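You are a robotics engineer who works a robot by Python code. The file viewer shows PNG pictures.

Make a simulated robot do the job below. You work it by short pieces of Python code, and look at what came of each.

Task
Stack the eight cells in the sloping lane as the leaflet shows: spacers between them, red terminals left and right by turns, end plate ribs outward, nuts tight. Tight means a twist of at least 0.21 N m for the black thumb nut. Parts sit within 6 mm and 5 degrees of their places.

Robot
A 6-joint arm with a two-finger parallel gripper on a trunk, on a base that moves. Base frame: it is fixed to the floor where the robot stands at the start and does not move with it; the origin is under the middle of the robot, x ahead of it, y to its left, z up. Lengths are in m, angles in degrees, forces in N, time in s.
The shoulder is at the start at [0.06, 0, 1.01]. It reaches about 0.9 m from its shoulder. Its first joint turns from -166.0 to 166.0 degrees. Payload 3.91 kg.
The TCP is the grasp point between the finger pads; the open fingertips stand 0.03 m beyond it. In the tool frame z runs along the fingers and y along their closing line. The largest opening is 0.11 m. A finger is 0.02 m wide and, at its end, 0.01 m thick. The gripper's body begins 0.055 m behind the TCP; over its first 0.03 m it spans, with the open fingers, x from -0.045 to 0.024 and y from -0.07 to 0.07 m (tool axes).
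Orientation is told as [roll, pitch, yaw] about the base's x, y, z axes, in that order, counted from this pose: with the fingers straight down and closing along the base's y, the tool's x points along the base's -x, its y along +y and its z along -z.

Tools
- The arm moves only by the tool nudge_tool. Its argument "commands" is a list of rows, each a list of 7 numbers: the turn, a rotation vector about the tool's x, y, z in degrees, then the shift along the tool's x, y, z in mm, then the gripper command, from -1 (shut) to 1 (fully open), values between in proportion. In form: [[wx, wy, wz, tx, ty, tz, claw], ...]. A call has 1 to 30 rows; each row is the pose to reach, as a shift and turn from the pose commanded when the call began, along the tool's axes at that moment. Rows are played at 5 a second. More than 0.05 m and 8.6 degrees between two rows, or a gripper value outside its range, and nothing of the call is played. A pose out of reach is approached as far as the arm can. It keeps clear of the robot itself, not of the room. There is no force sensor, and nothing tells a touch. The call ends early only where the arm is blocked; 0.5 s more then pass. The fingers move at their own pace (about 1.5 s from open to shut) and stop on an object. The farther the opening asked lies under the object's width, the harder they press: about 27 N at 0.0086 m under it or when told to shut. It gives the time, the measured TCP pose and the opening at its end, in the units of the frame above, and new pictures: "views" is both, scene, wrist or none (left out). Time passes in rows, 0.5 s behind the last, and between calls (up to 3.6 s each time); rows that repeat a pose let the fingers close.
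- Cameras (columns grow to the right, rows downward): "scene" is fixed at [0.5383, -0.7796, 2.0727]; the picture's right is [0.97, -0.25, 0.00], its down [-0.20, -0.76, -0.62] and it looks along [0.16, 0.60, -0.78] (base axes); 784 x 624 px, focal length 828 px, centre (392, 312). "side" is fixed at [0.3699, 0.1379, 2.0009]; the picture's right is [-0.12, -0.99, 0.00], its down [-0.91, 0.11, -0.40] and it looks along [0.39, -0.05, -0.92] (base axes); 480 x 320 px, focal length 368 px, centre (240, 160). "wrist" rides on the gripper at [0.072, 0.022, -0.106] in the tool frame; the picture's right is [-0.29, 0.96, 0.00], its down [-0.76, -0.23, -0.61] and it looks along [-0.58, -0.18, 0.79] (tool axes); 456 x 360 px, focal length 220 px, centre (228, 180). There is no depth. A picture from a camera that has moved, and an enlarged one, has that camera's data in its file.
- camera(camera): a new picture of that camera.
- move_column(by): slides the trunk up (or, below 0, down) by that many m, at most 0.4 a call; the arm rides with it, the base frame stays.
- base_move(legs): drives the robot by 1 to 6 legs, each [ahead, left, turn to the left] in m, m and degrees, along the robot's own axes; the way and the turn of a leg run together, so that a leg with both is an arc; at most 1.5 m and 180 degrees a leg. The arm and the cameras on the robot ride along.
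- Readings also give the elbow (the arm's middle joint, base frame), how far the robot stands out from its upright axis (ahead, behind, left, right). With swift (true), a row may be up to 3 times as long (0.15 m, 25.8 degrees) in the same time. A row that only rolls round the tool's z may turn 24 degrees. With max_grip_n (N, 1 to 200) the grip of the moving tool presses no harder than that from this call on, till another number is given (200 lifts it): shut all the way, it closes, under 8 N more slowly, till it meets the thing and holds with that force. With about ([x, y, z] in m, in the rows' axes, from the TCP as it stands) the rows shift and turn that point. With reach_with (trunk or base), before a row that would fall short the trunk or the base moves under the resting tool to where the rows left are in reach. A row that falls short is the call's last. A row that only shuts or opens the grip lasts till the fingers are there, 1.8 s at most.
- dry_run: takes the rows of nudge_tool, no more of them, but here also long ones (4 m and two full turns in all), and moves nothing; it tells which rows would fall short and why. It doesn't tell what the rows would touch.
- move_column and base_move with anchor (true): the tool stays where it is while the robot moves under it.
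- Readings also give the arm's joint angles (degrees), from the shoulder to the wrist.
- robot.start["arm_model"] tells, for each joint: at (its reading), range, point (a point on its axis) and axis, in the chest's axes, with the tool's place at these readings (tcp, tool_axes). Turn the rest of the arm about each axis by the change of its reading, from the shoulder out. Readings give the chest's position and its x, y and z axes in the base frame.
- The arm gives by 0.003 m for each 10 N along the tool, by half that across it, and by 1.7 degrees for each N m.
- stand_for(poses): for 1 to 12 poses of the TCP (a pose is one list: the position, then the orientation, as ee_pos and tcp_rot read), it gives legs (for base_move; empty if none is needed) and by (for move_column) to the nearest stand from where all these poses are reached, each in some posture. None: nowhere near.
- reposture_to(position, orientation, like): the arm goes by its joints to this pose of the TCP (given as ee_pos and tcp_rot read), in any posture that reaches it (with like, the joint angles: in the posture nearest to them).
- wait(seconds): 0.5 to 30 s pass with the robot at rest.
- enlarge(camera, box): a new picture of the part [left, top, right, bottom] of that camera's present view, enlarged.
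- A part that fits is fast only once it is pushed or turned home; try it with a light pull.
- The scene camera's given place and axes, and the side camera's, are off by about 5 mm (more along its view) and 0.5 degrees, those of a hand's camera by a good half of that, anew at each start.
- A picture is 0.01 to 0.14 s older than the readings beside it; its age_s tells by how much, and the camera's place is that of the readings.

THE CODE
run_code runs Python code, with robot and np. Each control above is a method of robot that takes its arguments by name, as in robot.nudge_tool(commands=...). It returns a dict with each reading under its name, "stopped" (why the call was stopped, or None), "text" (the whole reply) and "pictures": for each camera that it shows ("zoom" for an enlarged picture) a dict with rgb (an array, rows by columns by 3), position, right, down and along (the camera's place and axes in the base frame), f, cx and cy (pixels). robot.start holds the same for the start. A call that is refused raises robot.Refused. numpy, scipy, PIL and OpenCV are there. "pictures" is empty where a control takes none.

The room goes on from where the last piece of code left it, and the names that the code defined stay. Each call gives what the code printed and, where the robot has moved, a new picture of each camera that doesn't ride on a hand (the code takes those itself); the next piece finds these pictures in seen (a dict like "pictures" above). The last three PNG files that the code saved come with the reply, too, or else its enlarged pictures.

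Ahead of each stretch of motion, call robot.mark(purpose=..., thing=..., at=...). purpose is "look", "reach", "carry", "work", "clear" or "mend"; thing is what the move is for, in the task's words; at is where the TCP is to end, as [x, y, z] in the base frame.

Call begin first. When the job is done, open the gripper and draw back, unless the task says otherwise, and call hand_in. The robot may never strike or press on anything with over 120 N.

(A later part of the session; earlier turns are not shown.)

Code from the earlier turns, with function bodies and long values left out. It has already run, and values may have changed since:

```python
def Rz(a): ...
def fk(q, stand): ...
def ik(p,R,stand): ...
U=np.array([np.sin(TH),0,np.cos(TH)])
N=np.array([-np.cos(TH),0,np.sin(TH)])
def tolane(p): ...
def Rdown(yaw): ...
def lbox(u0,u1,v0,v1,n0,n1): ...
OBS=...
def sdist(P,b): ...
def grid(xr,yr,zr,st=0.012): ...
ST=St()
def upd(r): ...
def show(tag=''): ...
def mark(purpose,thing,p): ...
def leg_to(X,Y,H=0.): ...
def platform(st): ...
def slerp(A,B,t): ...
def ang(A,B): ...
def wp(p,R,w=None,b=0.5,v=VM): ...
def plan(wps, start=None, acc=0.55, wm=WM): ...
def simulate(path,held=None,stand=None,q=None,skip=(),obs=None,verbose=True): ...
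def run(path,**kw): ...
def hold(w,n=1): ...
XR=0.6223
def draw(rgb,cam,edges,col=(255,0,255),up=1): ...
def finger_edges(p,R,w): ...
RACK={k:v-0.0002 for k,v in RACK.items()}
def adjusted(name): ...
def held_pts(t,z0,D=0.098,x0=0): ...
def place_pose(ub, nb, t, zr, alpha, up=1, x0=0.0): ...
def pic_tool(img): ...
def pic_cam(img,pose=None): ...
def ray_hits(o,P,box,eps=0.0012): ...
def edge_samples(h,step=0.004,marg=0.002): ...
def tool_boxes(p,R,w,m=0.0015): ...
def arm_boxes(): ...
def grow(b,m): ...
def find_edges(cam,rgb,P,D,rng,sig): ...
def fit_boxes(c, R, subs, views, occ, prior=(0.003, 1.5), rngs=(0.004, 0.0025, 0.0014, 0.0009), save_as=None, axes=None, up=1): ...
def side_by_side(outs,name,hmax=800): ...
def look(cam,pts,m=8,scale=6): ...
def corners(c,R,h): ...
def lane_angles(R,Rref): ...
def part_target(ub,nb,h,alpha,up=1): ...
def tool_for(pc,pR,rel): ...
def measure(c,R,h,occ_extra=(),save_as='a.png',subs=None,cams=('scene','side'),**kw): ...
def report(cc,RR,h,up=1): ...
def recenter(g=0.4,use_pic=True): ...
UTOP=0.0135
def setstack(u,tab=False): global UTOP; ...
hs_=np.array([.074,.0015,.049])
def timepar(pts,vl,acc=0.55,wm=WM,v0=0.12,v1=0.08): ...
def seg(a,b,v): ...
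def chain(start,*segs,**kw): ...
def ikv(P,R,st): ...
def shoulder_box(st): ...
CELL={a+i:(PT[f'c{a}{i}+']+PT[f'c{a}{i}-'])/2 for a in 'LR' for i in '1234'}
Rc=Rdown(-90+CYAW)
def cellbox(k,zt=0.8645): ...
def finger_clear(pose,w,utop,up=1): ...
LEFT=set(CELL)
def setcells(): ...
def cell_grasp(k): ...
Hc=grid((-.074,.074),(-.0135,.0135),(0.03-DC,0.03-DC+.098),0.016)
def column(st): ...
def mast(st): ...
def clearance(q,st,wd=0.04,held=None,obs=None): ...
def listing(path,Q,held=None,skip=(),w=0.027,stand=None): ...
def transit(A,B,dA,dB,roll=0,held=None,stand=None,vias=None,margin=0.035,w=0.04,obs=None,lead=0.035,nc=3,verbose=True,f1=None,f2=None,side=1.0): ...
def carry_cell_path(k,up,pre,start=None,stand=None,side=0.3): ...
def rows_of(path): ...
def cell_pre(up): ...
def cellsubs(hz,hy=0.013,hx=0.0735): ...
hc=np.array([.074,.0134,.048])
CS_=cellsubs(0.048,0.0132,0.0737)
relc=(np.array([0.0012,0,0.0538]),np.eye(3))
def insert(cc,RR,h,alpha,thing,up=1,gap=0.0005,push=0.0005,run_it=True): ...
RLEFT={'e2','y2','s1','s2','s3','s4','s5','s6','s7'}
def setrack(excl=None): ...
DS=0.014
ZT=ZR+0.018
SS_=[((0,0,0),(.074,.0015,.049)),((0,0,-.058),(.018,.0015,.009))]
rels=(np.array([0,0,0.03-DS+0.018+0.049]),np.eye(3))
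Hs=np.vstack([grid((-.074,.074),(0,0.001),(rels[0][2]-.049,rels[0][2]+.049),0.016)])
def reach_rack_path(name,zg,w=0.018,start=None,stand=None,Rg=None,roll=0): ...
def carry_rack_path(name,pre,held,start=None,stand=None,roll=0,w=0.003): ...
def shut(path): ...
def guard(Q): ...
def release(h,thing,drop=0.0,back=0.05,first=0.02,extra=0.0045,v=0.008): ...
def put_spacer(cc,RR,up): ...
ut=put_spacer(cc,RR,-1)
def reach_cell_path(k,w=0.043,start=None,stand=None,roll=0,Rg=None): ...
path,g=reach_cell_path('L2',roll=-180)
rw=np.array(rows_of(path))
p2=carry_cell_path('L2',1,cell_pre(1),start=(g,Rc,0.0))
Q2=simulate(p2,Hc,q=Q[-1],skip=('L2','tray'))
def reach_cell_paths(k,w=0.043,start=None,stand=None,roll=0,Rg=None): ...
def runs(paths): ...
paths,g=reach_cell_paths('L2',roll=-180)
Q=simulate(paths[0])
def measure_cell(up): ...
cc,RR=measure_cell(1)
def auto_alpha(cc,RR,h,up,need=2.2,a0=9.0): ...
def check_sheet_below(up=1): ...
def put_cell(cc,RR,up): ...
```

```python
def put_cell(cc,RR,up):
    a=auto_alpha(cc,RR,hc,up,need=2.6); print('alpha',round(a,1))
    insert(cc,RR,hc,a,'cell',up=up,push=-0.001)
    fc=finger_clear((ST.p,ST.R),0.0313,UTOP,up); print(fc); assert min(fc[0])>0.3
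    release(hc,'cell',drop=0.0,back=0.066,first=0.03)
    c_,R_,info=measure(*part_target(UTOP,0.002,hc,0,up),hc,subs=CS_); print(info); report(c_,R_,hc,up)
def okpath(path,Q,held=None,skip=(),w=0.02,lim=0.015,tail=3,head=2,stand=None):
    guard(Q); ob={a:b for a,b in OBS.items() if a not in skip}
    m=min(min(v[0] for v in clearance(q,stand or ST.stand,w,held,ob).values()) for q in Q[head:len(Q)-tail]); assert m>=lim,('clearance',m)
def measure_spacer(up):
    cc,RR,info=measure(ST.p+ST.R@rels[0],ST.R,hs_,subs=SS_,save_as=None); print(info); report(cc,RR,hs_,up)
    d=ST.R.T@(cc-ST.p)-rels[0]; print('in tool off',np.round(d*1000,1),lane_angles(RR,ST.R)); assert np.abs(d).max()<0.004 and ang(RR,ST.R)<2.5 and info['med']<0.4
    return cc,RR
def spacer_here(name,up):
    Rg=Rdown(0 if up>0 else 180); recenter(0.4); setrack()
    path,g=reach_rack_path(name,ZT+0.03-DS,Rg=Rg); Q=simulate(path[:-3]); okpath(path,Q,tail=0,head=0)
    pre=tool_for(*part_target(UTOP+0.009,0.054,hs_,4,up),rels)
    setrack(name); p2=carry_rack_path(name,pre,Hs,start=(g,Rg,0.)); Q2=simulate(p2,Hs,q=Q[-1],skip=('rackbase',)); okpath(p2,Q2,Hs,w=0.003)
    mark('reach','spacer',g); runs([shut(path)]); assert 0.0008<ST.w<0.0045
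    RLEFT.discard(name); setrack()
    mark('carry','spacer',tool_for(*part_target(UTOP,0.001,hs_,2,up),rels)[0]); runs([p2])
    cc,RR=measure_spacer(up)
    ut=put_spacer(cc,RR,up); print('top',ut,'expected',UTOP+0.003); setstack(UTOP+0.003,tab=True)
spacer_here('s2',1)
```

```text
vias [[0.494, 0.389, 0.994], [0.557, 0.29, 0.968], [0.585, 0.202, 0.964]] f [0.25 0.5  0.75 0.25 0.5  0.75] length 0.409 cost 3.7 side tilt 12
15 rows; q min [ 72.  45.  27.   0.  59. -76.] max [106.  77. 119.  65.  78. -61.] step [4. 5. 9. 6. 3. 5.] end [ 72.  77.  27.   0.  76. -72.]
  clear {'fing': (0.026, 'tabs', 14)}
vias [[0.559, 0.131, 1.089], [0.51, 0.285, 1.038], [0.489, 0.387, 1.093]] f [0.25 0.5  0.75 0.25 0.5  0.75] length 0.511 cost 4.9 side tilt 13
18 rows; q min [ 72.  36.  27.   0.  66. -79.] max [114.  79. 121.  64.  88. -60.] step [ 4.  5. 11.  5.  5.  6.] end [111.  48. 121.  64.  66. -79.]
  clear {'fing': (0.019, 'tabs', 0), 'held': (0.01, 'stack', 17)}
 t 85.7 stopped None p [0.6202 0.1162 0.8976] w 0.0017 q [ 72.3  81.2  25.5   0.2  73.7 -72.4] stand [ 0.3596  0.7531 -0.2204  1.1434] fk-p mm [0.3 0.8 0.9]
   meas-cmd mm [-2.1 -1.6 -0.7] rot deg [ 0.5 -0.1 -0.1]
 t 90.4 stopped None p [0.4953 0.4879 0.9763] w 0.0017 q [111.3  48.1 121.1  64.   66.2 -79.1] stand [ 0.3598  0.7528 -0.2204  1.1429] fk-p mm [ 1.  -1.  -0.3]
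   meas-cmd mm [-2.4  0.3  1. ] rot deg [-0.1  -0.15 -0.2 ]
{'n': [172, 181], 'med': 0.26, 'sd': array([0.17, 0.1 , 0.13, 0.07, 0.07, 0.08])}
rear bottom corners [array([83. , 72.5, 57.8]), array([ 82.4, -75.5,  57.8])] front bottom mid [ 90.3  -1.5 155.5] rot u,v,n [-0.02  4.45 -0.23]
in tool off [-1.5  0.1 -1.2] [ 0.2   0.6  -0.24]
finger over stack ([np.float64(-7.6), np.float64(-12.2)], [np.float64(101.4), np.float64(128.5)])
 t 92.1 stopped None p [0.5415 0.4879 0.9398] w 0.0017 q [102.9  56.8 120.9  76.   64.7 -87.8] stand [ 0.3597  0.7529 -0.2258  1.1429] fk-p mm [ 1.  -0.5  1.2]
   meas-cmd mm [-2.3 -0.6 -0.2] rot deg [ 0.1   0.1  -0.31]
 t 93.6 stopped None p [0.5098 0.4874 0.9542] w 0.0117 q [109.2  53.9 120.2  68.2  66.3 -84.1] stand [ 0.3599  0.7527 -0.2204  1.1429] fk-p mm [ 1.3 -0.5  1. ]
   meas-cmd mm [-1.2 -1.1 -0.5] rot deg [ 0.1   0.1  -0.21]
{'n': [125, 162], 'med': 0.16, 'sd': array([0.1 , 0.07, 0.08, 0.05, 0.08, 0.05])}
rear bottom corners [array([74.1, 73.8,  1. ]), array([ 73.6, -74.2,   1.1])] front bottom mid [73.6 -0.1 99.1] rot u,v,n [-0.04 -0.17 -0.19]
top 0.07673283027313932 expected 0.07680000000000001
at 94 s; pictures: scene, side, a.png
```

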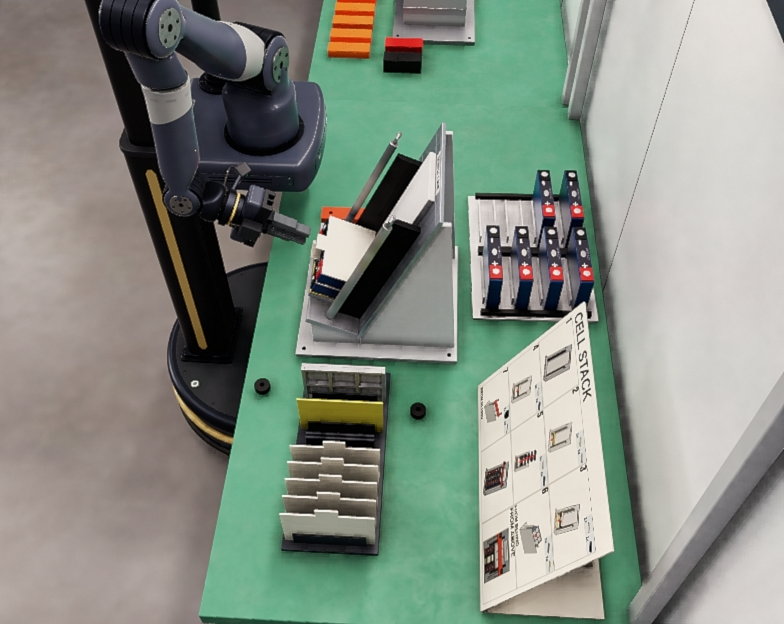

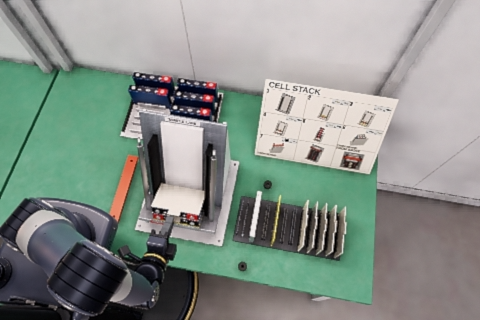

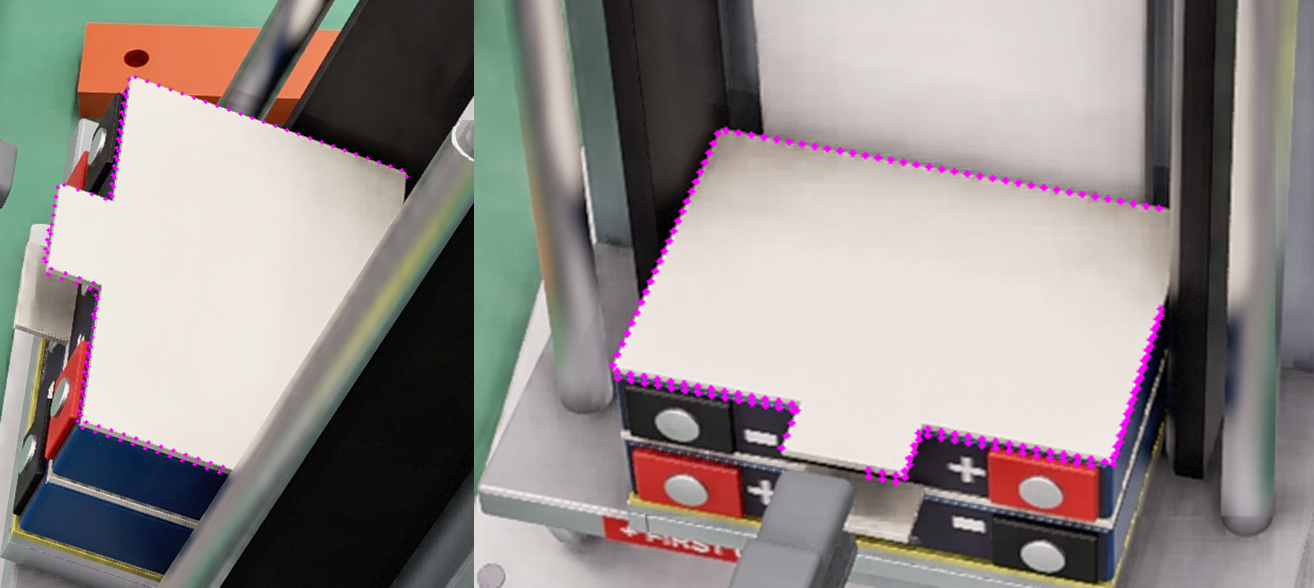

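```python
def evalpose(nm,p,R,st,held=None,w=0.043,skip=()):
    s=ik(np.array(p),R,st)
    if not s: print('  ',nm,'out'); return
    c=clearance(s[0],st,w,held,{a:b for a,b in OBS.items() if a not in skip}); print('  ',nm,np.round(s[0]),{k:v for k,v in c.items() if v[0]<0.05 and k!='fing' and v[1] not in('gL','gR','white','stack')})
for st,us in [((0.385,0.712,0,1.143),(0.104,0.137)),((0.385,0.68,0,1.143),(0.164,0.197)),((0.36,0.615,0,1.143),())]:
    print(st,'platform to lane',round(min(sdist(grid((-.1475,.1475),(-.141,.141),(-.0375,.0375),0.01)+platform(st)[0],b).min() for b in [lbox(0,.2,-.0755,.0755,0,.103),lbox(0.04,.2,-.0195,.0195,0.098,.117),OBS['foot']]),3))
    for k in ['L4','R1','R2','R3','R4']: evalpose(k,cell_grasp(k),Rc,st,skip=list(CELL))
    for k in ['s3','s4','s5','s6','s7']: evalpose(k,[XR,RACK[k],0.898],Rdown(0),st,w=0.018)
    for u in us:
        for up in(1,-1):
            evalpose(f'sp pre {u} {up}',*tool_for(*part_target(u+0.012,0.074,hs_,4,up),rels),st,Hs,0.003)
            evalpose(f'cell fin {u} {up}',*tool_for(*part_target(u,0.005,hc,11,up),relc),st,Hc,0.027)
```

```text
(0.385, 0.712, 0, 1.143) platform to lane 0.037
   L4 [-0. 75. 45.  0. 60. 89.] {'fore': (0.033, 'wall'), 'wrist': (0.03, 'wall'), 'body': (0.018, 'wall')}
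   R1 [21. 59. 83.  0. 39. 68.] {'fore': (0.021, 'back'), 'body': (0.042, 'gusL')}
   R2 [19. 64. 70.  0. 46. 70.] {'fore': (0.048, 'back')}
   R3 [17. 70. 54.  0. 55. 72.] {}
   R4 [15. 79. 35.  0. 66. 74.] {'upper': (0.044, 'studL'), 'fore': (0.029, 'wall'), 'wrist': (0.026, 'wall'), 'body': (0.014, 'wall')}
   s3 [ 74.  77.  35.   0.  68. -74.] {}
   s4 [ 75.  84.  20.   0.  76. -75.] {}
   s5 out
   s6 out
   s7 out
   sp pre 0.104 1 [121.  39. 126.  54.  70. -77.] {'elbow': (0.038, 'column'), 'held': (0.027, 'rodL')}
   cell fin 0.104 1 [ 95.  41. 132.  80.  56. -82.] {}
   sp pre 0.104 -1 [121.  39. 126.  54.  70. 103.] {'elbow': (0.038, 'column'), 'held': (0.027, 'rodL')}
   cell fin 0.104 -1 [ 95.  41. 132.  80.  56.  97.] {}
   sp pre 0.137 1 [118.  32. 128.  55.  72. -72.] {'elbow': (0.029, 'column'), 'held': (0.027, 'rodL')}
   cell fin 0.137 1 [ 92.  34. 133.  79.  56. -74.] {}
   sp pre 0.137 -1 [118.  32. 128.  55.  72. 108.] {'elbow': (0.029, 'column'), 'held': (0.027, 'rodL')}
   cell fin 0.137 -1 [ 92.  34. 133.  79.  56. 106.] {}
(0.385, 0.68, 0, 1.143) platform to lane 0.005
   L4 [-3. 75. 45.  0. 61. 92.] {'fore': (0.033, 'wall'), 'wrist': (0.03, 'wall'), 'body': (0.018, 'wall')}
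   R1 [18. 58. 85.  0. 37. 71.] {'fore': (0.022, 'back'), 'body': (0.042, 'gusL')}
   R2 [15. 63. 72.  0. 45. 73.] {}
   R3 [14. 69. 57.  0. 54. 75.] {}
   R4 [12. 78. 38.  0. 64. 76.] {'upper': (0.041, 'studL'), 'fore': (0.029, 'wall'), 'wrist': (0.026, 'wall'), 'body': (0.014, 'wall')}
   s3 [ 73.  71.  47.   0.  62. -73.] {}
   s4 [ 74.  76.  36.   0.  68. -74.] {}
   s5 [ 75.  83.  21.   0.  76. -75.] {}
   s6 out
   s7 out
   sp pre 0.164 1 [119.  24. 134.  53.  74. -70.] {'elbow': (0.028, 'column'), 'body': (0.027, 'shoulder'), 'held': (0.027, 'rodL')}
   cell fin 0.164 1 [ 89.  25. 138.  80.  56. -71.] {'body': (0.029, 'shoulder')}
   sp pre 0.164 -1 [119.  24. 134.  53.  74. 110.] {'elbow': (0.028, 'column'), 'held': (0.027, 'rodL')}
   cell fin 0.164 -1 [ 89.  25. 139.  80.  56. 109.] {}
   sp pre 0.197 1 [116.  16. 134.  54.  78. -63.] {'body': (0.027, 'shoulder'), 'held': (0.027, 'rodL')}
   cell fin 0.197 1 [ 85.  17. 138.  77.  57. -59.] {'body': (0.029, 'shoulder')}
   sp pre 0.197 -1 [116.  16. 134.  54.  78. 117.] {'held': (0.027, 'rodL')}
   cell fin 0.197 -1 [ 85.  17. 138.  77.  57. 121.] {}
(0.36, 0.615, 0, 1.143) platform to lane 0.005
   L4 [-9. 80. 32.  0. 67. 97.] {'upper': (0.048, 'studL'), 'fore': (0.033, 'wall'), 'wrist': (0.03, 'wall'), 'body': (0.018, 'wall')}
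   R1 [ 9. 59. 83.  0. 38. 80.] {'fore': (0.018, 'back'), 'body': (0.042, 'gusL')}
   R2 [ 8. 64. 69.  0. 47. 81.] {'fore': (0.044, 'back')}
   R3 [ 7. 71. 53.  0. 56. 82.] {}
   R4 [ 6. 81. 32.  0. 68. 82.] {'upper': (0.028, 'studL'), 'fore': (0.029, 'back'), 'wrist': (0.026, 'wall'), 'body': (0.014, 'wall')}
   s3 [ 69.  64.  63.   0.  53. -69.] {}
   s4 [ 70.  68.  55.   0.  58. -70.] {}
   s5 [ 71.  72.  46.   0.  63. -71.] {}
   s6 [ 72.  77.  35.   0.  68. -72.] {}
   s7 [ 73.  84.  20.   0.  76. -73.] {}
at 94 s; pictures: none, as the robot has not moved
```

```python
def cell_here(k,up,from_up):
    recenter(0.4)
    paths,g=reach_cell_paths(k,roll=0 if from_up>0 else -180); al=[a for p in paths for a in p]
    Q=simulate(al[:-6]); okpath(al[:-6],Q,w=0.043,head=0,tail=0,lim=0.012); Qe=simulate(al[-7:],q=Q[-1],skip=tuple(CELL)); guard(Qe)
    p2=carry_cell_path(k,up,cell_pre(up),start=(g,Rc,0.0)); Q2=simulate(p2,Hc,q=Qe[-1],skip=(k,'tray')); okpath(p2,Q2,Hc,skip=(k,'tray'),w=0.027,lim=0.012)
    return paths,g,p2
def do_cell(k,up,paths,g,p2):
    assert len(p2)<=30
    mark('reach','cell',g); runs(paths); assert 0.025<ST.w<0.028
    mark('carry','cell',tool_for(*part_target(UTOP,0.005,hc,11,up),relc)[0]); runs([p2]); LEFT.discard(k); setcells()
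    assert 0.025<ST.w<0.028
    return measure_cell(up)
paths,g,p2=cell_here('L3',-1,1)
cc,RR=do_cell('L3',-1,paths,g,p2)
```

```text
vias [[0.574, 0.514, 1.104], [0.796, 0.572, 1.247], [0.9, 0.639, 1.117]] f [0.32 0.46 0.76 0.25 0.5  0.75] length 0.778 cost 8.0 side tilt 0
18 rows; q min [  4.  -1.  56.   0.  47. -82.] max [108.  63. 129.  68.  66.  85.] step [11. 13.  8.  9.  3. 17.] end [ 4. 63. 56.  0. 61. 85.]
  clear {'fing': (0.023, 'stacktabs', 0)}
7 rows; q min [ 4. 63. 55.  0. 55. 85.] max [ 4. 70. 56.  0. 61. 85.] step [0. 2. 0. 0. 2. 0.] end [ 4. 70. 55.  0. 55. 85.]
  clear {'fing': (0.049, 'tray', 4)}
vias [[0.914, 0.797, 1.193], [0.78, 0.567, 1.337], [0.579, 0.502, 1.161]] f [0.15 0.28 0.38 0.22 0.49 0.8 ] length 0.927 cost 16.2 side tilt 18
29 rows; q min [ 1. -3. 56.  0. 56. 85.] max [104.  69. 125.  70.  77. 153.] step [7. 9. 5. 7. 3. 8.] end [101.  41. 125.  70.  60. 104.]
  clear {'fing': (0.033, 'L4', 0), 'held': (0.01, 'gR', 28)}
 t 99.5 stopped None p [1.0078 0.7109 0.8709] w 0.0267 q [ 4.  69.9 55.4 -0.2 54.6 84.9] stand [ 0.3623  0.7541 -0.2204  1.1423] fk-p mm [ 1.6 -0.9  1. ]
   meas-cmd mm [ 0.4 -0.3 -0.1] rot deg [-0.2   0.1  -0.21]
 t 105.9 stopped None p [0.535  0.4872 0.9908] w 0.0267 q [101.2  40.2 124.7  69.3  59.4 104.7] stand [ 0.3595  0.7545 -0.2258  1.1423] fk-p mm [-0.7  1.5 -0.3]
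   meas-cmd mm [-1.7 -1.6  1. ] rot deg [-0.05  0.72 -0.13]
{'n': [203, 206], 'med': 0.18, 'sd': array([0.1 , 0.07, 0.05, 0.04, 0.06, 0.06])}
rear bottom corners [array([87.1, 72.2, 60.9]), array([ 94. , -75.6,  60.1])] front bottom mid [109.6  -1.3 154.6] rot u,v,n [ 0.06 11.46  2.68]
in tool [ 0.0004 -0.0003  0.0539] [-0.03  0.74  0.22]
at 106 s; pictures: scene, side, a.png
```

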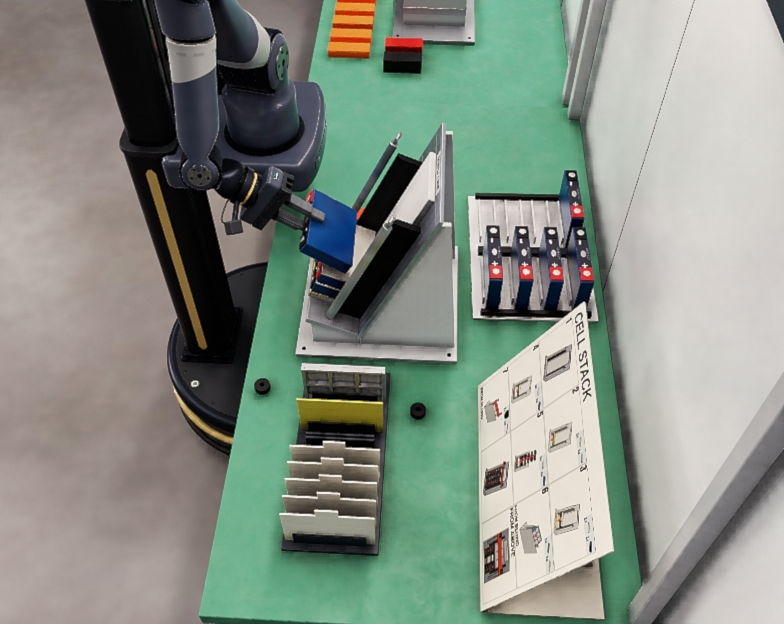

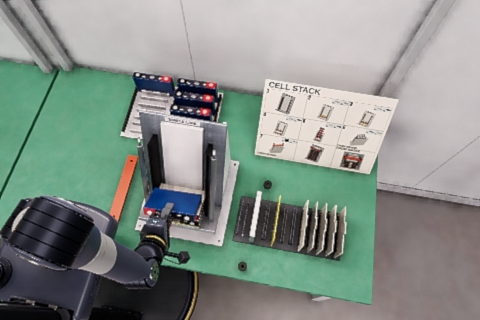

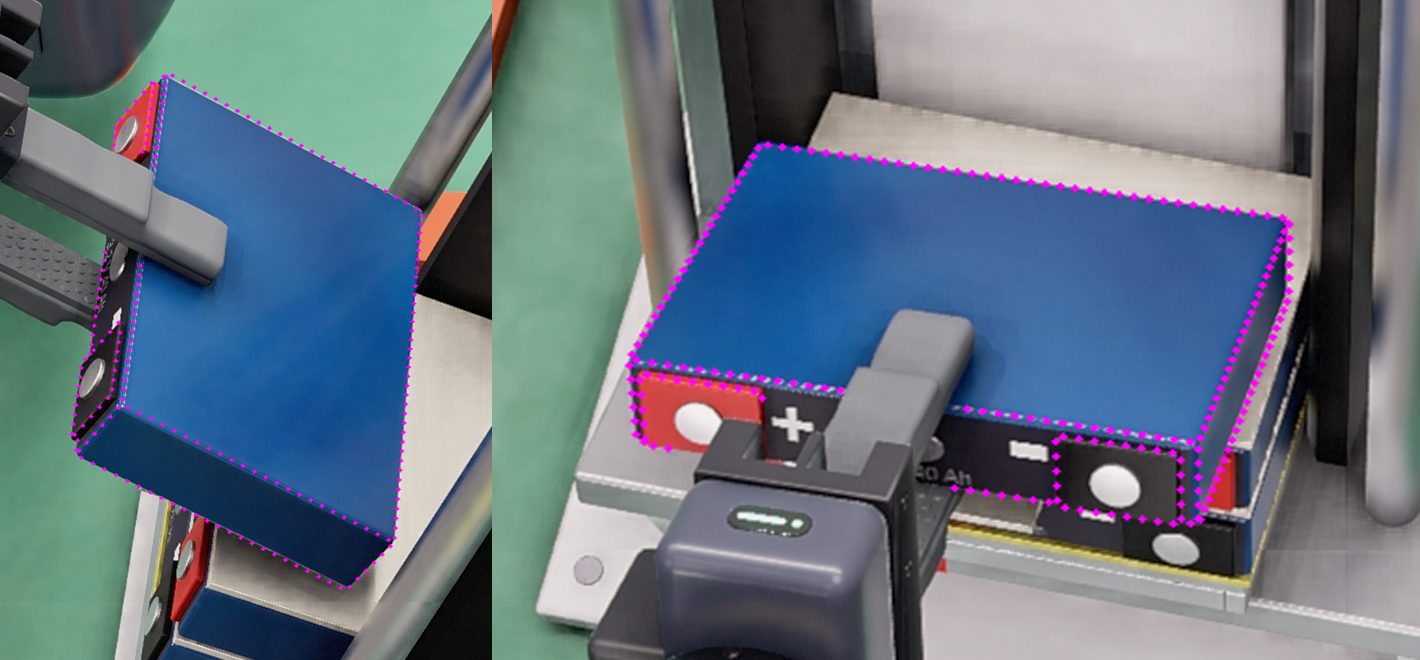

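```python
def put_cell(cc,RR,up,back=0.066):
    a=auto_alpha(cc,RR,hc,up,need=2.6); print('alpha',round(a,1))
    insert(cc,RR,hc,a,'cell',up=up,push=-0.001)
    fc=finger_clear((ST.p,ST.R),0.0313,UTOP,up); print(fc); assert min(fc[0])>0.3
    release(hc,'cell',drop=0.0,back=back,first=0.03)
    c_,R_,info=measure(*part_target(UTOP,0.002,hc,0,up),hc,subs=CS_); print(info); report(c_,R_,hc,up)
    assert abs(tolane(c_)[2]-0.050)<0.002 and abs(tolane(c_)[0]-UTOP-0.0139)<0.0015
    setstack(UTOP+0.027)
def drive(X,Y,H=0.0):
    lg=leg_to(X,Y,H); print('leg',np.round(lg,4)); off=ST.cp-ST.p
    r=robot.base_move(legs=[lg]); upd(r); assert not r['stopped'],r['text']
    c=robot.camera(camera='wrist')['pictures']['wrist']; p2,R2=pic_tool(c)
    ST.cp=(ST.p+p2+fk(ST.q,ST.stand)['p'])/3; ST.cR=slerp(ST.R,R2,.5); show('base')
put_cell(cc,RR,-1,back=0.09)
mark('reach','spacer',[XR,RACK['s3'],ZT+0.03-DS])
drive(0.385,0.712,ST.stand[2])
```

```text
alpha 11.5
finger over stack ([np.float64(3.2), np.float64(2.7)], [np.float64(79.4), np.float64(106.9)])
 t 107.5 stopped None p [0.5778 0.4874 0.9563] w 0.0267 q [ 92.2  47.8 124.2  82.   56.4  99.8] stand [ 0.3593  0.7546 -0.2258  1.1424] fk-p mm [-0.5  1.2  0.3]
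   meas-cmd mm [-2.3 -1.5  0.2] rot deg [-0.02  0.12  0.09]
([np.float64(2.4), np.float64(2.0)], [np.float64(81.6), np.float64(109.2)])
 t 110.6 stopped None p [0.4966 0.4883 0.992 ] w 0.0317 q [108.9  40.4 122.9  61.4  62.5 108. ] stand [ 0.3592  0.7548 -0.2204  1.1424] fk-p mm [-0.2  1.7  0.9]
   meas-cmd mm [-1.3 -0.6 -0.9] rot deg [-0.02  0.12  0.09]
{'n': [163, 207], 'med': 0.19, 'sd': array([0.09, 0.07, 0.06, 0.05, 0.07, 0.07])}
rear bottom corners [array([77.3, 73.8,  1.9]), array([ 77. , -74.2,   2. ])] front bottom mid [76.2 -0.1 98. ] rot u,v,n [-0.03 -0.54 -0.12]
leg [ 0.026  -0.0427  0.    ]
base t 111.8 stopped None p [0.5232 0.4455 0.9928] w 0.0317 q [108.8  40.5 122.9  61.5  62.5 108. ] stand [ 0.3861  0.7108 -0.2204  1.1429] fk-p mm [0.7 0.6 0.3]
   meas-cmd mm [-0.3 -0.4 -0.4] rot deg [-0.05  0.03  0.01]
at 112 s; pictures: scene, side, a.png
```

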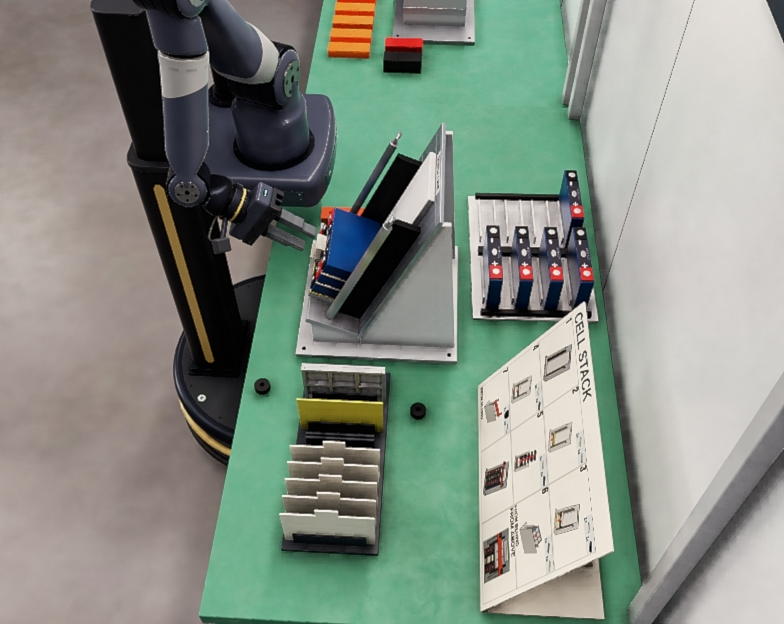

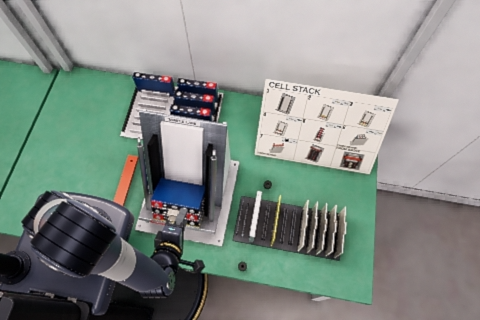

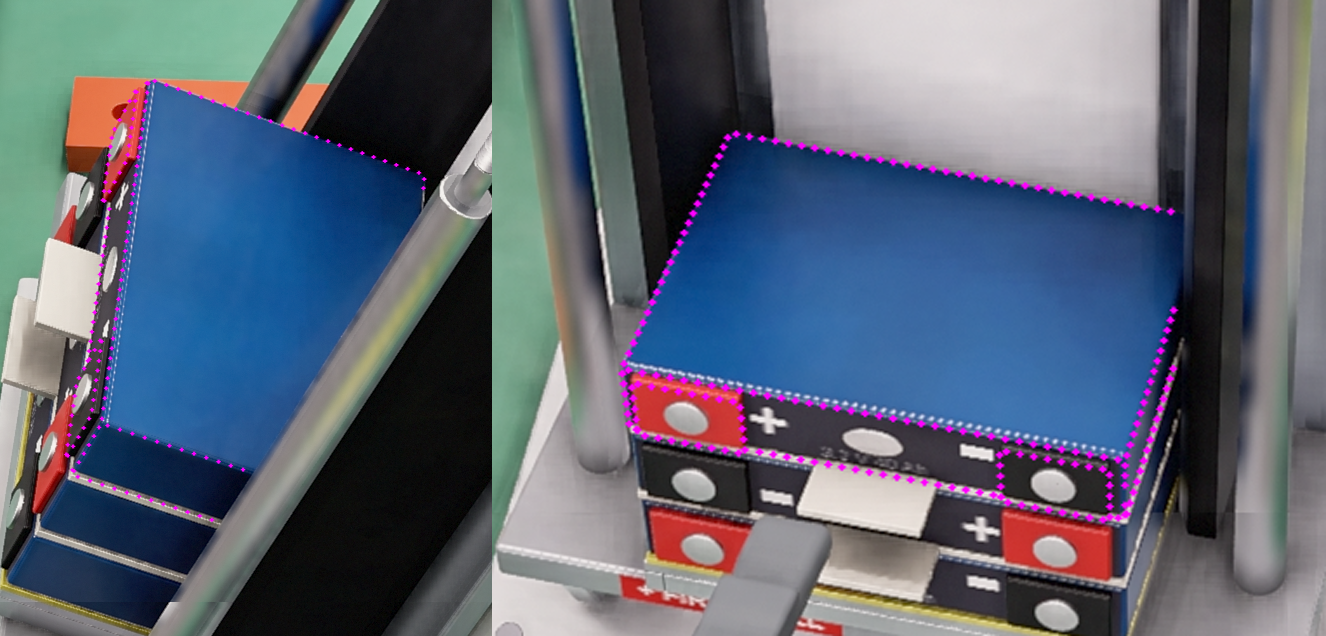

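```python
def check_fingers(save_as=None):
    w=ST.w; subs=[((0,s*(w/2+.0052),0.015),(.0097,.0042,.0143)) for s in(1,-1)]
    vs=[look(k,corners(ST.p+ST.R@[0,0,.015],ST.R,np.array([.012,w/2+.012,.02])),6) for k in('scene','side')]
    occ=tool_boxes(ST.p,ST.R,w)[2:]+arm_boxes()+[(ST.p+ST.R@[0,s*(w/2+.0075),-0.026],ST.R,np.array([.011,.008,.029])) for s in(1,-1)]
    c_,R_,info=fit_boxes(ST.p,ST.R,subs,vs,occ,prior=(0.003,0.05),rngs=(0.003,0.002,0.0014),save_as=save_as,axes=np.eye(3))
    print('fingers seen minus reading, mm',np.round((c_-ST.p)*1000,1),info); return c_-ST.p
e=check_fingers(); assert np.abs(e).max()<0.0035
spacer_here('s3',-1)
```

```text
fingers seen minus reading, mm [ 0.3 -0.   0.6] {'n': [48, 29], 'med': 0.24, 'sd': array([0.12, 0.15, 0.24, 0.05, 0.05, 0.05])}
vias [[0.544, 0.353, 0.985], [0.568, 0.256, 0.984], [0.596, 0.172, 0.968]] f [0.25 0.5  0.75 0.25 0.5  0.75] length 0.384 cost 3.4 side tilt 12
15 rows; q min [ 74.  41.  36.   0.  62. 106.] max [108.  73. 120.  60.  73. 118.] step [4. 4. 7. 5. 2. 3.] end [ 74.  73.  36.   0.  71. 106.]
  clear {'fing': (0.026, 'tabs', 14)}
vias [[0.564, 0.148, 1.067], [0.522, 0.264, 1.062], [0.502, 0.371, 1.114]] f [0.22 0.49 0.78 0.25 0.5  0.75] length 0.51 cost 4.9 side tilt 13
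18 rows; q min [ 74.  30.  36.   0.  67. 100.] max [121.  75. 128.  58.  79. 120.] step [6. 6. 8. 5. 4. 6.] end [117.  42. 128.  58.  67. 100.]
  clear {'elbow': (0.031, 'column', 15), 'fing': (0.019, 'tabs', 0), 'held': (0.009, 'stack', 17)}
 t 116.8 stopped None p [0.6208 0.088  0.896 ] w 0.0016 q [ 74.1  76.4  35.7   0.2  67.9 105.6] stand [ 0.3875  0.7101 -0.2204  1.1424] fk-p mm [ 2.1 -0.6  1.9]
   meas-cmd mm [-1.5  0.2 -2.3] rot deg [ 0.2 -0.2  0. ]
 t 120.9 stopped None p [0.507  0.4884 1.0026] w 0.0016 q [117.5  41.4 127.6  57.5  67.3 100.8] stand [ 0.3847  0.7096 -0.2204  1.1423] fk-p mm [ 0.6 -2.1 -0. ]
   meas-cmd mm [-3.   0.8 -0.1] rot deg [0.2  0.05 0.2 ]
{'n': [172, 181], 'med': 0.24, 'sd': array([0.16, 0.09, 0.12, 0.07, 0.06, 0.08])}
rear bottom corners [array([112.6,  75.1,  58.4]), array([111.5, -72.9,  56.9])] front bottom mid [120.1   0.  155.3] rot u,v,n [ 0.59  4.71 -0.39]
in tool off [ 0.6 -1.2 -1. ] [ 0.32  0.66 -0.31]
finger over stack ([np.float64(-7.6), np.float64(-12.3)], [np.float64(101.4), np.float64(128.5)])
 t 122.5 stopped None p [0.5547 0.4873 0.9676] w 0.0016 q [108.7  51.7 128.8  71.7  64.3  88.8] stand [ 0.3844  0.7095 -0.2258  1.1423] fk-p mm [-1.3 -0.9 -0.3]
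   meas-cmd mm [-1.3  0.   0.1] rot deg [-0.1   0.06  0.18]
 t 124.6 stopped None p [0.5228 0.4862 0.9826] w 0.0121 q [115.6  48.1 127.3  62.7  66.5  93.9] stand [ 0.3847  0.7095 -0.2204  1.1423] fk-p mm [-1.2 -1.3 -0.6]
   meas-cmd mm [-0.3 -1.1  0.4] rot deg [-0.    0.06  0.19]
{'n': [130, 164], 'med': 0.13, 'sd': array([0.1 , 0.07, 0.07, 0.05, 0.07, 0.05])}
rear bottom corners [array([103.8,  74.9,   1. ]), array([103.4, -73.1,   1.1])] front bottom mid [103.4   0.9  99.1] rot u,v,n [-0.03 -0.11 -0.16]
top 0.10652618971628056 expected 0.1068
at 125 s; pictures: scene, side, a.png
```

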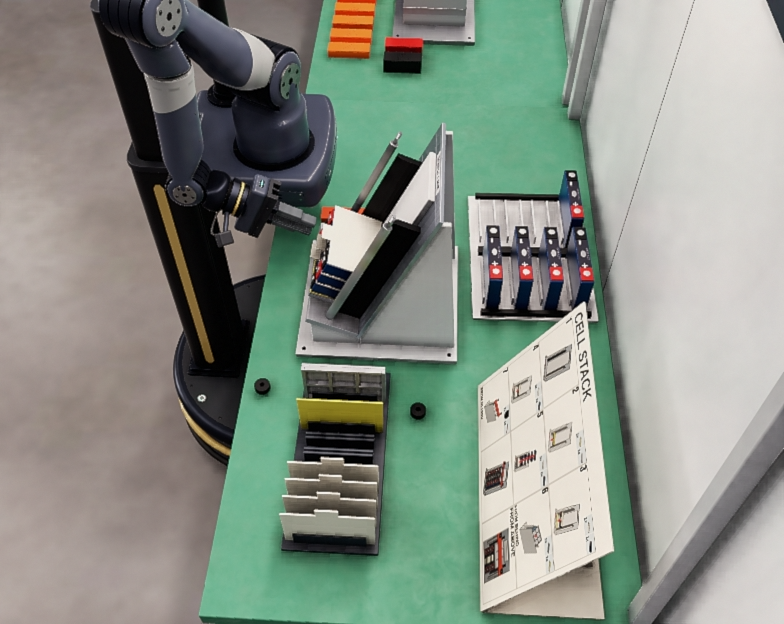

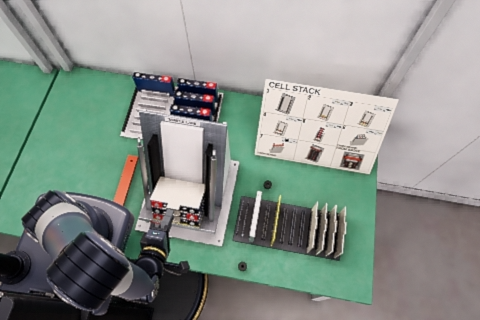

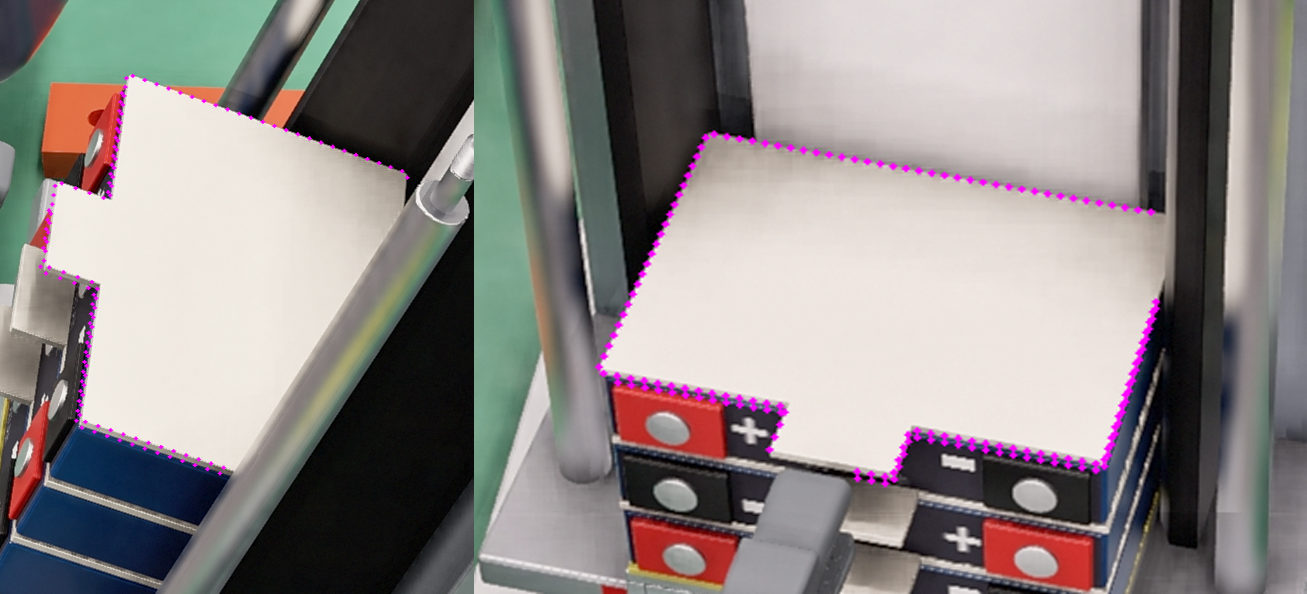

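```python
setstack(0.1066,tab=True)
paths,g,p2=cell_here('R1',1,-1)
al=[a for p in paths for a in p]; Q=simulate(al,verbose=False); listing(al,Q,w=0.043,skip=tuple(CELL))
```

```text
vias [[0.577, 0.48, 1.114], [0.78, 0.492, 1.223], [0.913, 0.513, 1.106]] f [0.34 0.43 0.8  0.24 0.48 0.73] length 0.661 cost 11.0 side tilt 36
25 rows; q min [21. -1. 84. -0. 46. 71.] max [115.  50. 132.  63.  67. 121.] step [8. 9. 4. 6. 3. 6.] end [21. 50. 84. -0. 46. 71.]
  clear {'body': (0.035, 'back', 18), 'fing': (0.023, 'stacktabs', 0)}
7 rows; q min [21. 50. 83. -0. 39. 68.] max [21. 59. 84.  0. 46. 71.] step [0. 2. 0. 0. 2. 2.] end [21. 59. 83.  0. 39. 68.]
  clear {'fore': (0.021, 'back', 4), 'body': (0.041, 'gusL', 0), 'fing': (0.049, 'tray', 4)}
vias [[0.885, 0.499, 1.173], [0.758, 0.467, 1.272], [0.563, 0.459, 1.229]] f [0.21 0.62 0.76 0.25 0.5  0.75] length 0.752 cost 7.6 side tilt 0
21 rows; q min [ 21.  -6.  83.   0.  40. -73.] max [110.  57. 132.  65.  74.  68.] step [11. 10.  5.  7.  4. 14.] end [106.  33. 132.  65.  61. -73.]
  clear {'elbow': (0.034, 'mast', 13), 'fore': (0.027, 'back', 0), 'body': (0.032, 'back', 5), 'fing': (0.033, 'R2', 0), 'held': (0.01, 'gR', 20)}
[0.527 0.487 1.   ] [115.  43. 129.  63.  67.  95.] ('fing', (0.023, 'stacktabs'))
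[0.537 0.486 1.027] [111.  34. 131.  63.  67.  96.] ('fing', (0.031, 'stacktabs'))
[0.549 0.485 1.049] [107.  26. 132.  62.  66.  97.] ('fing', (0.047, 'stacktabs'))
[0.562 0.484 1.068] [102.  19. 132.  61.  64.  99.] ('fing', (0.065, 'stacktabs'))
[0.577 0.484 1.087] [ 96.  12. 131.  60.  62. 101.] ('elbow', (0.078, 'column'))
[0.595 0.484 1.105] [ 90.   7. 130.  58.  60. 103.] ('elbow', (0.083, 'column'))
[0.617 0.484 1.124] [ 83.   3. 127.  55.  58. 106.] ('elbow', (0.08, 'mast'))
[0.642 0.485 1.142] [ 75.  -0. 124.  52.  56. 110.] ('elbow', (0.067, 'mast'))
[0.671 0.486 1.159] [ 67.  -1. 121.  48.  53. 113.] ('elbow', (0.063, 'mast'))
[0.703 0.488 1.173] [ 59.  -1. 116.  43.  51. 117.] ('fing', (0.057, 'white'))
[0.735 0.49  1.183] [ 52.   1. 112.  38.  49. 119.] ('fing', (0.046, 'back'))
[0.767 0.493 1.185] [ 46.   4. 107.  32.  48. 121.] ('fing', (0.034, 'back'))
[0.796 0.496 1.182] [ 41.   8. 103.  27.  47. 121.] ('fing', (0.036, 'back'))
[0.821 0.5   1.172] [ 36.  12.  99.  22.  47. 121.] ('fing', (0.041, 'back'))
[0.842 0.503 1.158] [ 33.  16.  96.  17.  48. 119.] ('fing', (0.048, 'back'))
[0.859 0.507 1.14 ] [ 30.  21.  93.  14.  48. 116.] ('fing', (0.052, 'back'))
[0.873 0.51  1.121] [ 28.  24.  91.  11.  49. 112.] ('body', (0.045, 'back'))
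[0.883 0.514 1.101] [ 27.  28.  89.   8.  50. 108.] ('body', (0.036, 'back'))
[0.89  0.518 1.08 ] [ 25.  32.  87.   6.  50. 102.] ('body', (0.035, 'back'))
[0.894 0.522 1.058] [24. 35. 86.  5. 50. 97.] ('body', (0.036, 'back'))
[0.896 0.526 1.036] [23. 38. 85.  3. 50. 91.] ('body', (0.038, 'back'))
[0.897 0.53  1.012] [22. 41. 85.  2. 50. 84.] ('body', (0.041, 'back'))
[0.897 0.534 0.985] [21. 44. 84.  1. 49. 78.] ('body', (0.04, 'gusL'))
[0.895 0.537 0.953] [21. 48. 84.  0. 47. 72.] ('body', (0.041, 'gusL'))
[0.895 0.538 0.936] [21. 50. 84. -0. 46. 71.] ('body', (0.041, 'gusL'))
[0.895 0.538 0.919] [21. 53. 84.  0. 44. 69.] ('body', (0.041, 'gusL'))
[0.895 0.538 0.899] [21. 55. 83.  0. 42. 68.] ('fore', (0.034, 'back'))
[0.895 0.538 0.884] [21. 57. 83.  0. 40. 68.] ('fore', (0.026, 'back'))
[0.895 0.538 0.871] [21. 59. 83.  0. 39. 68.] ('fore', (0.021, 'back'))
[0.895 0.538 0.871] [21. 59. 83.  0. 39. 68.] ('fore', (0.021, 'back'))
[0.895 0.538 0.871] [21. 59. 83.  0. 39. 68.] ('fore', (0.021, 'back'))
at 125 s; pictures: none, as the robot has not moved
```

```python
cc,RR=do_cell('R1',1,paths,g,p2)
```

```text
t 130.6 stopped None p [0.8946 0.5375 0.9355] w 0.0429 q [20.9 50.4 84.1  0.1 45.3 70.7] stand [ 0.3873  0.7113 -0.2204  1.1426] fk-p mm [1.1 0.6 0.3]
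   meas-cmd mm [-0.  -0.7 -0.5] rot deg [-0.   -0.1  -0.01]
 t 132.5 stopped None p [0.8949 0.5386 0.8706] w 0.0268 q [21.  58.5 83.1  0.  38.5 67.7] stand [ 0.3875  0.7113 -0.2204  1.1426] fk-p mm [-0.4 -1.1  0.8]
   meas-cmd mm [ 0.2  0.4 -0.4] rot deg [ 0.1   0.1  -0.21]
 t 137.5 stopped None p [0.5477 0.4857 1.0161] w 0.0268 q [106.4  32.8 131.5  64.4  61.1 -72.7] stand [ 0.385   0.7112 -0.2204  1.1426] fk-p mm [-0.8  0.6  0.8]
   meas-cmd mm [-1.2 -0.7 -0.9] rot deg [ 0.1   0.55 -0.2 ]
{'n': [192, 201], 'med': 0.2, 'sd': array([0.1 , 0.08, 0.06, 0.04, 0.07, 0.06])}
rear bottom corners [array([119.8,  72.3,  58.5]), array([119.9, -75.6,  58.6])] front bottom mid [136.5  -1.6 153.1] rot u,v,n [-0.01 10.02  0.05]
in tool [0.0004 0.0001 0.0541] [ 0.14 -0.53  0.23]
at 137 s; pictures: scene, side, a.png
```

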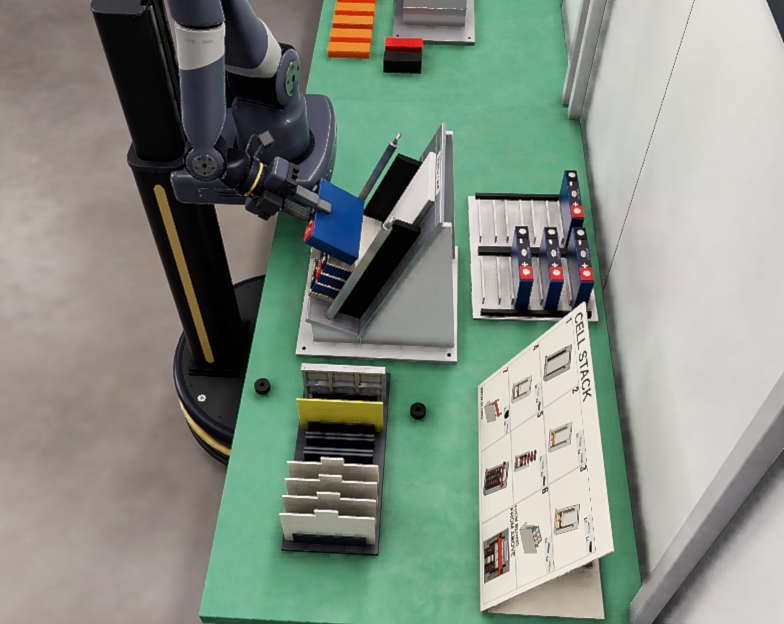

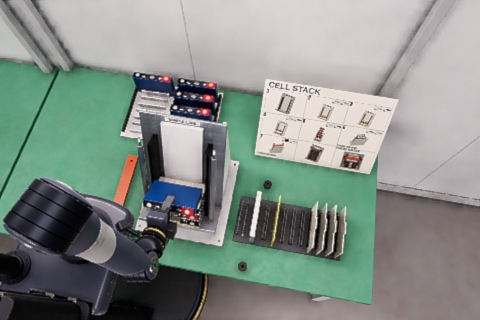

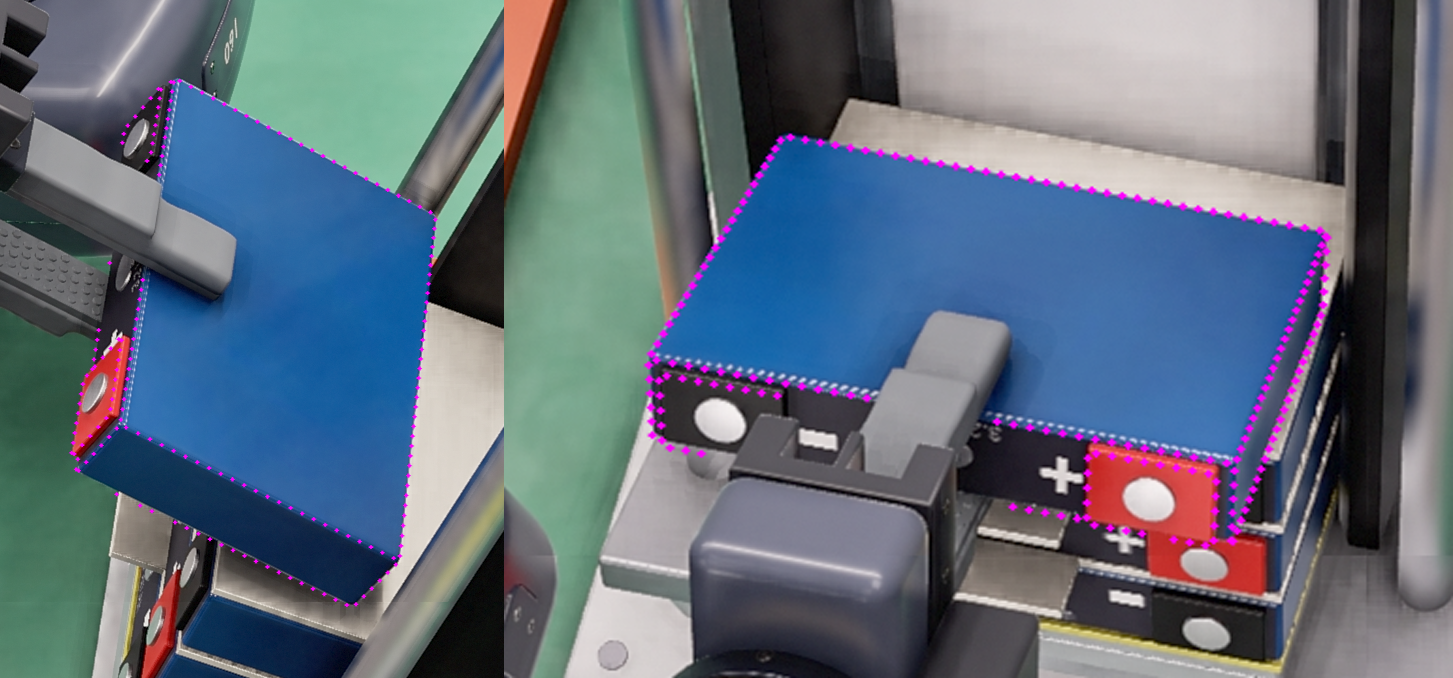

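```python
put_cell(cc,RR,1)
spacer_here('s4',1)
```

```text
alpha 9.8
finger over stack ([np.float64(3.2), np.float64(2.6)], [np.float64(80.5), np.float64(108.0)])
 t 139.5 stopped None p [0.5901 0.4861 0.9836] w 0.0268 q [ 96.3  41.3 132.4  79.4  56.8 -82.2] stand [ 0.3849  0.7113 -0.2204  1.1427] fk-p mm [-1.1  1.4  0.1]
   meas-cmd mm [-0.9 -1.3 -0.1] rot deg [ 0.15  0.17 -0.18]
([np.float64(2.6), np.float64(2.1)], [np.float64(81.4), np.float64(108.9)])
 t 141.9 stopped None p [0.5314 0.4876 1.0123] w 0.0318 q [110.5  34.7 130.6  61.3  62.1 -74.1] stand [ 0.3848  0.7114 -0.2204  1.1427] fk-p mm [-1.3 -0.1 -0.7]
   meas-cmd mm [0.6 0.3 1.6] rot deg [ 0.15  0.17 -0.18]
{'n': [167, 199], 'med': 0.19, 'sd': array([0.09, 0.07, 0.06, 0.05, 0.08, 0.06])}
rear bottom corners [array([107. ,  73.2,   2. ]), array([107.4, -74.8,   2.3])] front bottom mid [106.4  -0.6  98.2] rot u,v,n [-0.12 -0.46  0.16]
vias [[0.513, 0.376, 1.032], [0.568, 0.26, 0.997], [0.589, 0.157, 0.979]] f [0.25 0.5  0.75 0.25 0.5  0.75] length 0.46 cost 4.2 side tilt 12
15 rows; q min [ 75.  34.  21.   0.  63. -75.] max [109.  80. 127.  60.  81. -62.] step [ 4.  6. 10.  5.  3.  4.] end [ 75.  80.  21.   0.  79. -75.]
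  clear {'fing': (0.026, 'tabs', 14)}
vias [[0.57, 0.135, 1.05], [0.52, 0.254, 1.068], [0.502, 0.369, 1.144]] f [0.24 0.47 0.8  0.25 0.5  0.75] length 0.533 cost 5.1 side tilt 13
18 rows; q min [ 75.  26.  21.   0.  69. -75.] max [118.  82. 129.  59.  82. -57.] step [5. 7. 9. 5. 4. 6.] end [115.  35. 129.  59.  69. -75.]
  clear {'elbow': (0.026, 'column', 15), 'fing': (0.019, 'tabs', 0), 'held': (0.01, 'stack', 17)}
 t 147.2 stopped None p [0.6218 0.0566 0.8993] w 0.0019 q [ 74.7  83.1  21.2   0.1  75.8 -74.8] stand [ 0.3859  0.7093 -0.2204  1.1426] fk-p mm [ 0.2  0.2 -0.2]
   meas-cmd mm [-0.5 -1.2  1. ] rot deg [ 0.   0.1 -0.1]
 t 151.3 stopped None p [0.5203 0.4889 1.0281] w 0.0019 q [115.1  35.1 129.2  58.2  69.4 -75.1] stand [ 0.3838  0.7108 -0.2204  1.1434] fk-p mm [-1.4 -0.8  2. ]
   meas-cmd mm [-1.9  1.3 -1.8] rot deg [-0.2   0.05  0.2 ]
{'n': [172, 181], 'med': 0.24, 'sd': array([0.13, 0.09, 0.1 , 0.06, 0.06, 0.07])}
rear bottom corners [array([141.3,  75.7,  56.5]), array([141.3, -72.3,  55.6])] front bottom mid [149.1   1.1 153.7] rot u,v,n [0.37 4.56 0.05]
in tool off [-0.1  1.6 -1.1] [ 0.27  0.51 -0.23]
finger over stack ([np.float64(-6.7), np.float64(-11.4)], [np.float64(103.2), np.float64(130.4)])
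 t 153.5 stopped None p [0.5656 0.4866 0.9969] w 0.0019 q [105.9  44.9 130.4  72.   65.8 -85.1] stand [ 0.3837  0.7108 -0.2204  1.1434] fk-p mm [-1.8 -0.9 -0.3]
   meas-cmd mm [-1.4  0.5  0.8] rot deg [0.2  0.01 0.16]
 t 155.0 stopped None p [0.5325 0.4864 1.0106] w 0.0119 q [113.4  41.4 129.1  62.8  68.5 -80.6] stand [ 0.3838  0.7107 -0.2204  1.1434] fk-p mm [-1.6 -0.1  0.8]
   meas-cmd mm [-1.6  0.3 -0.2] rot deg [ 0.2  -0.09  0.16]
{'n': [127, 163], 'med': 0.15, 'sd': array([0.1 , 0.07, 0.07, 0.05, 0.07, 0.05])}
rear bottom corners [array([133.6,  73.8,   1. ]), array([133.2, -74.2,   1.1])] front bottom mid [133.2  -0.1  99.1] rot u,v,n [-0.05 -0.1  -0.16]
top 0.13629124917654115 expected 0.1366
at 155 s; pictures: scene, side, a.png
```

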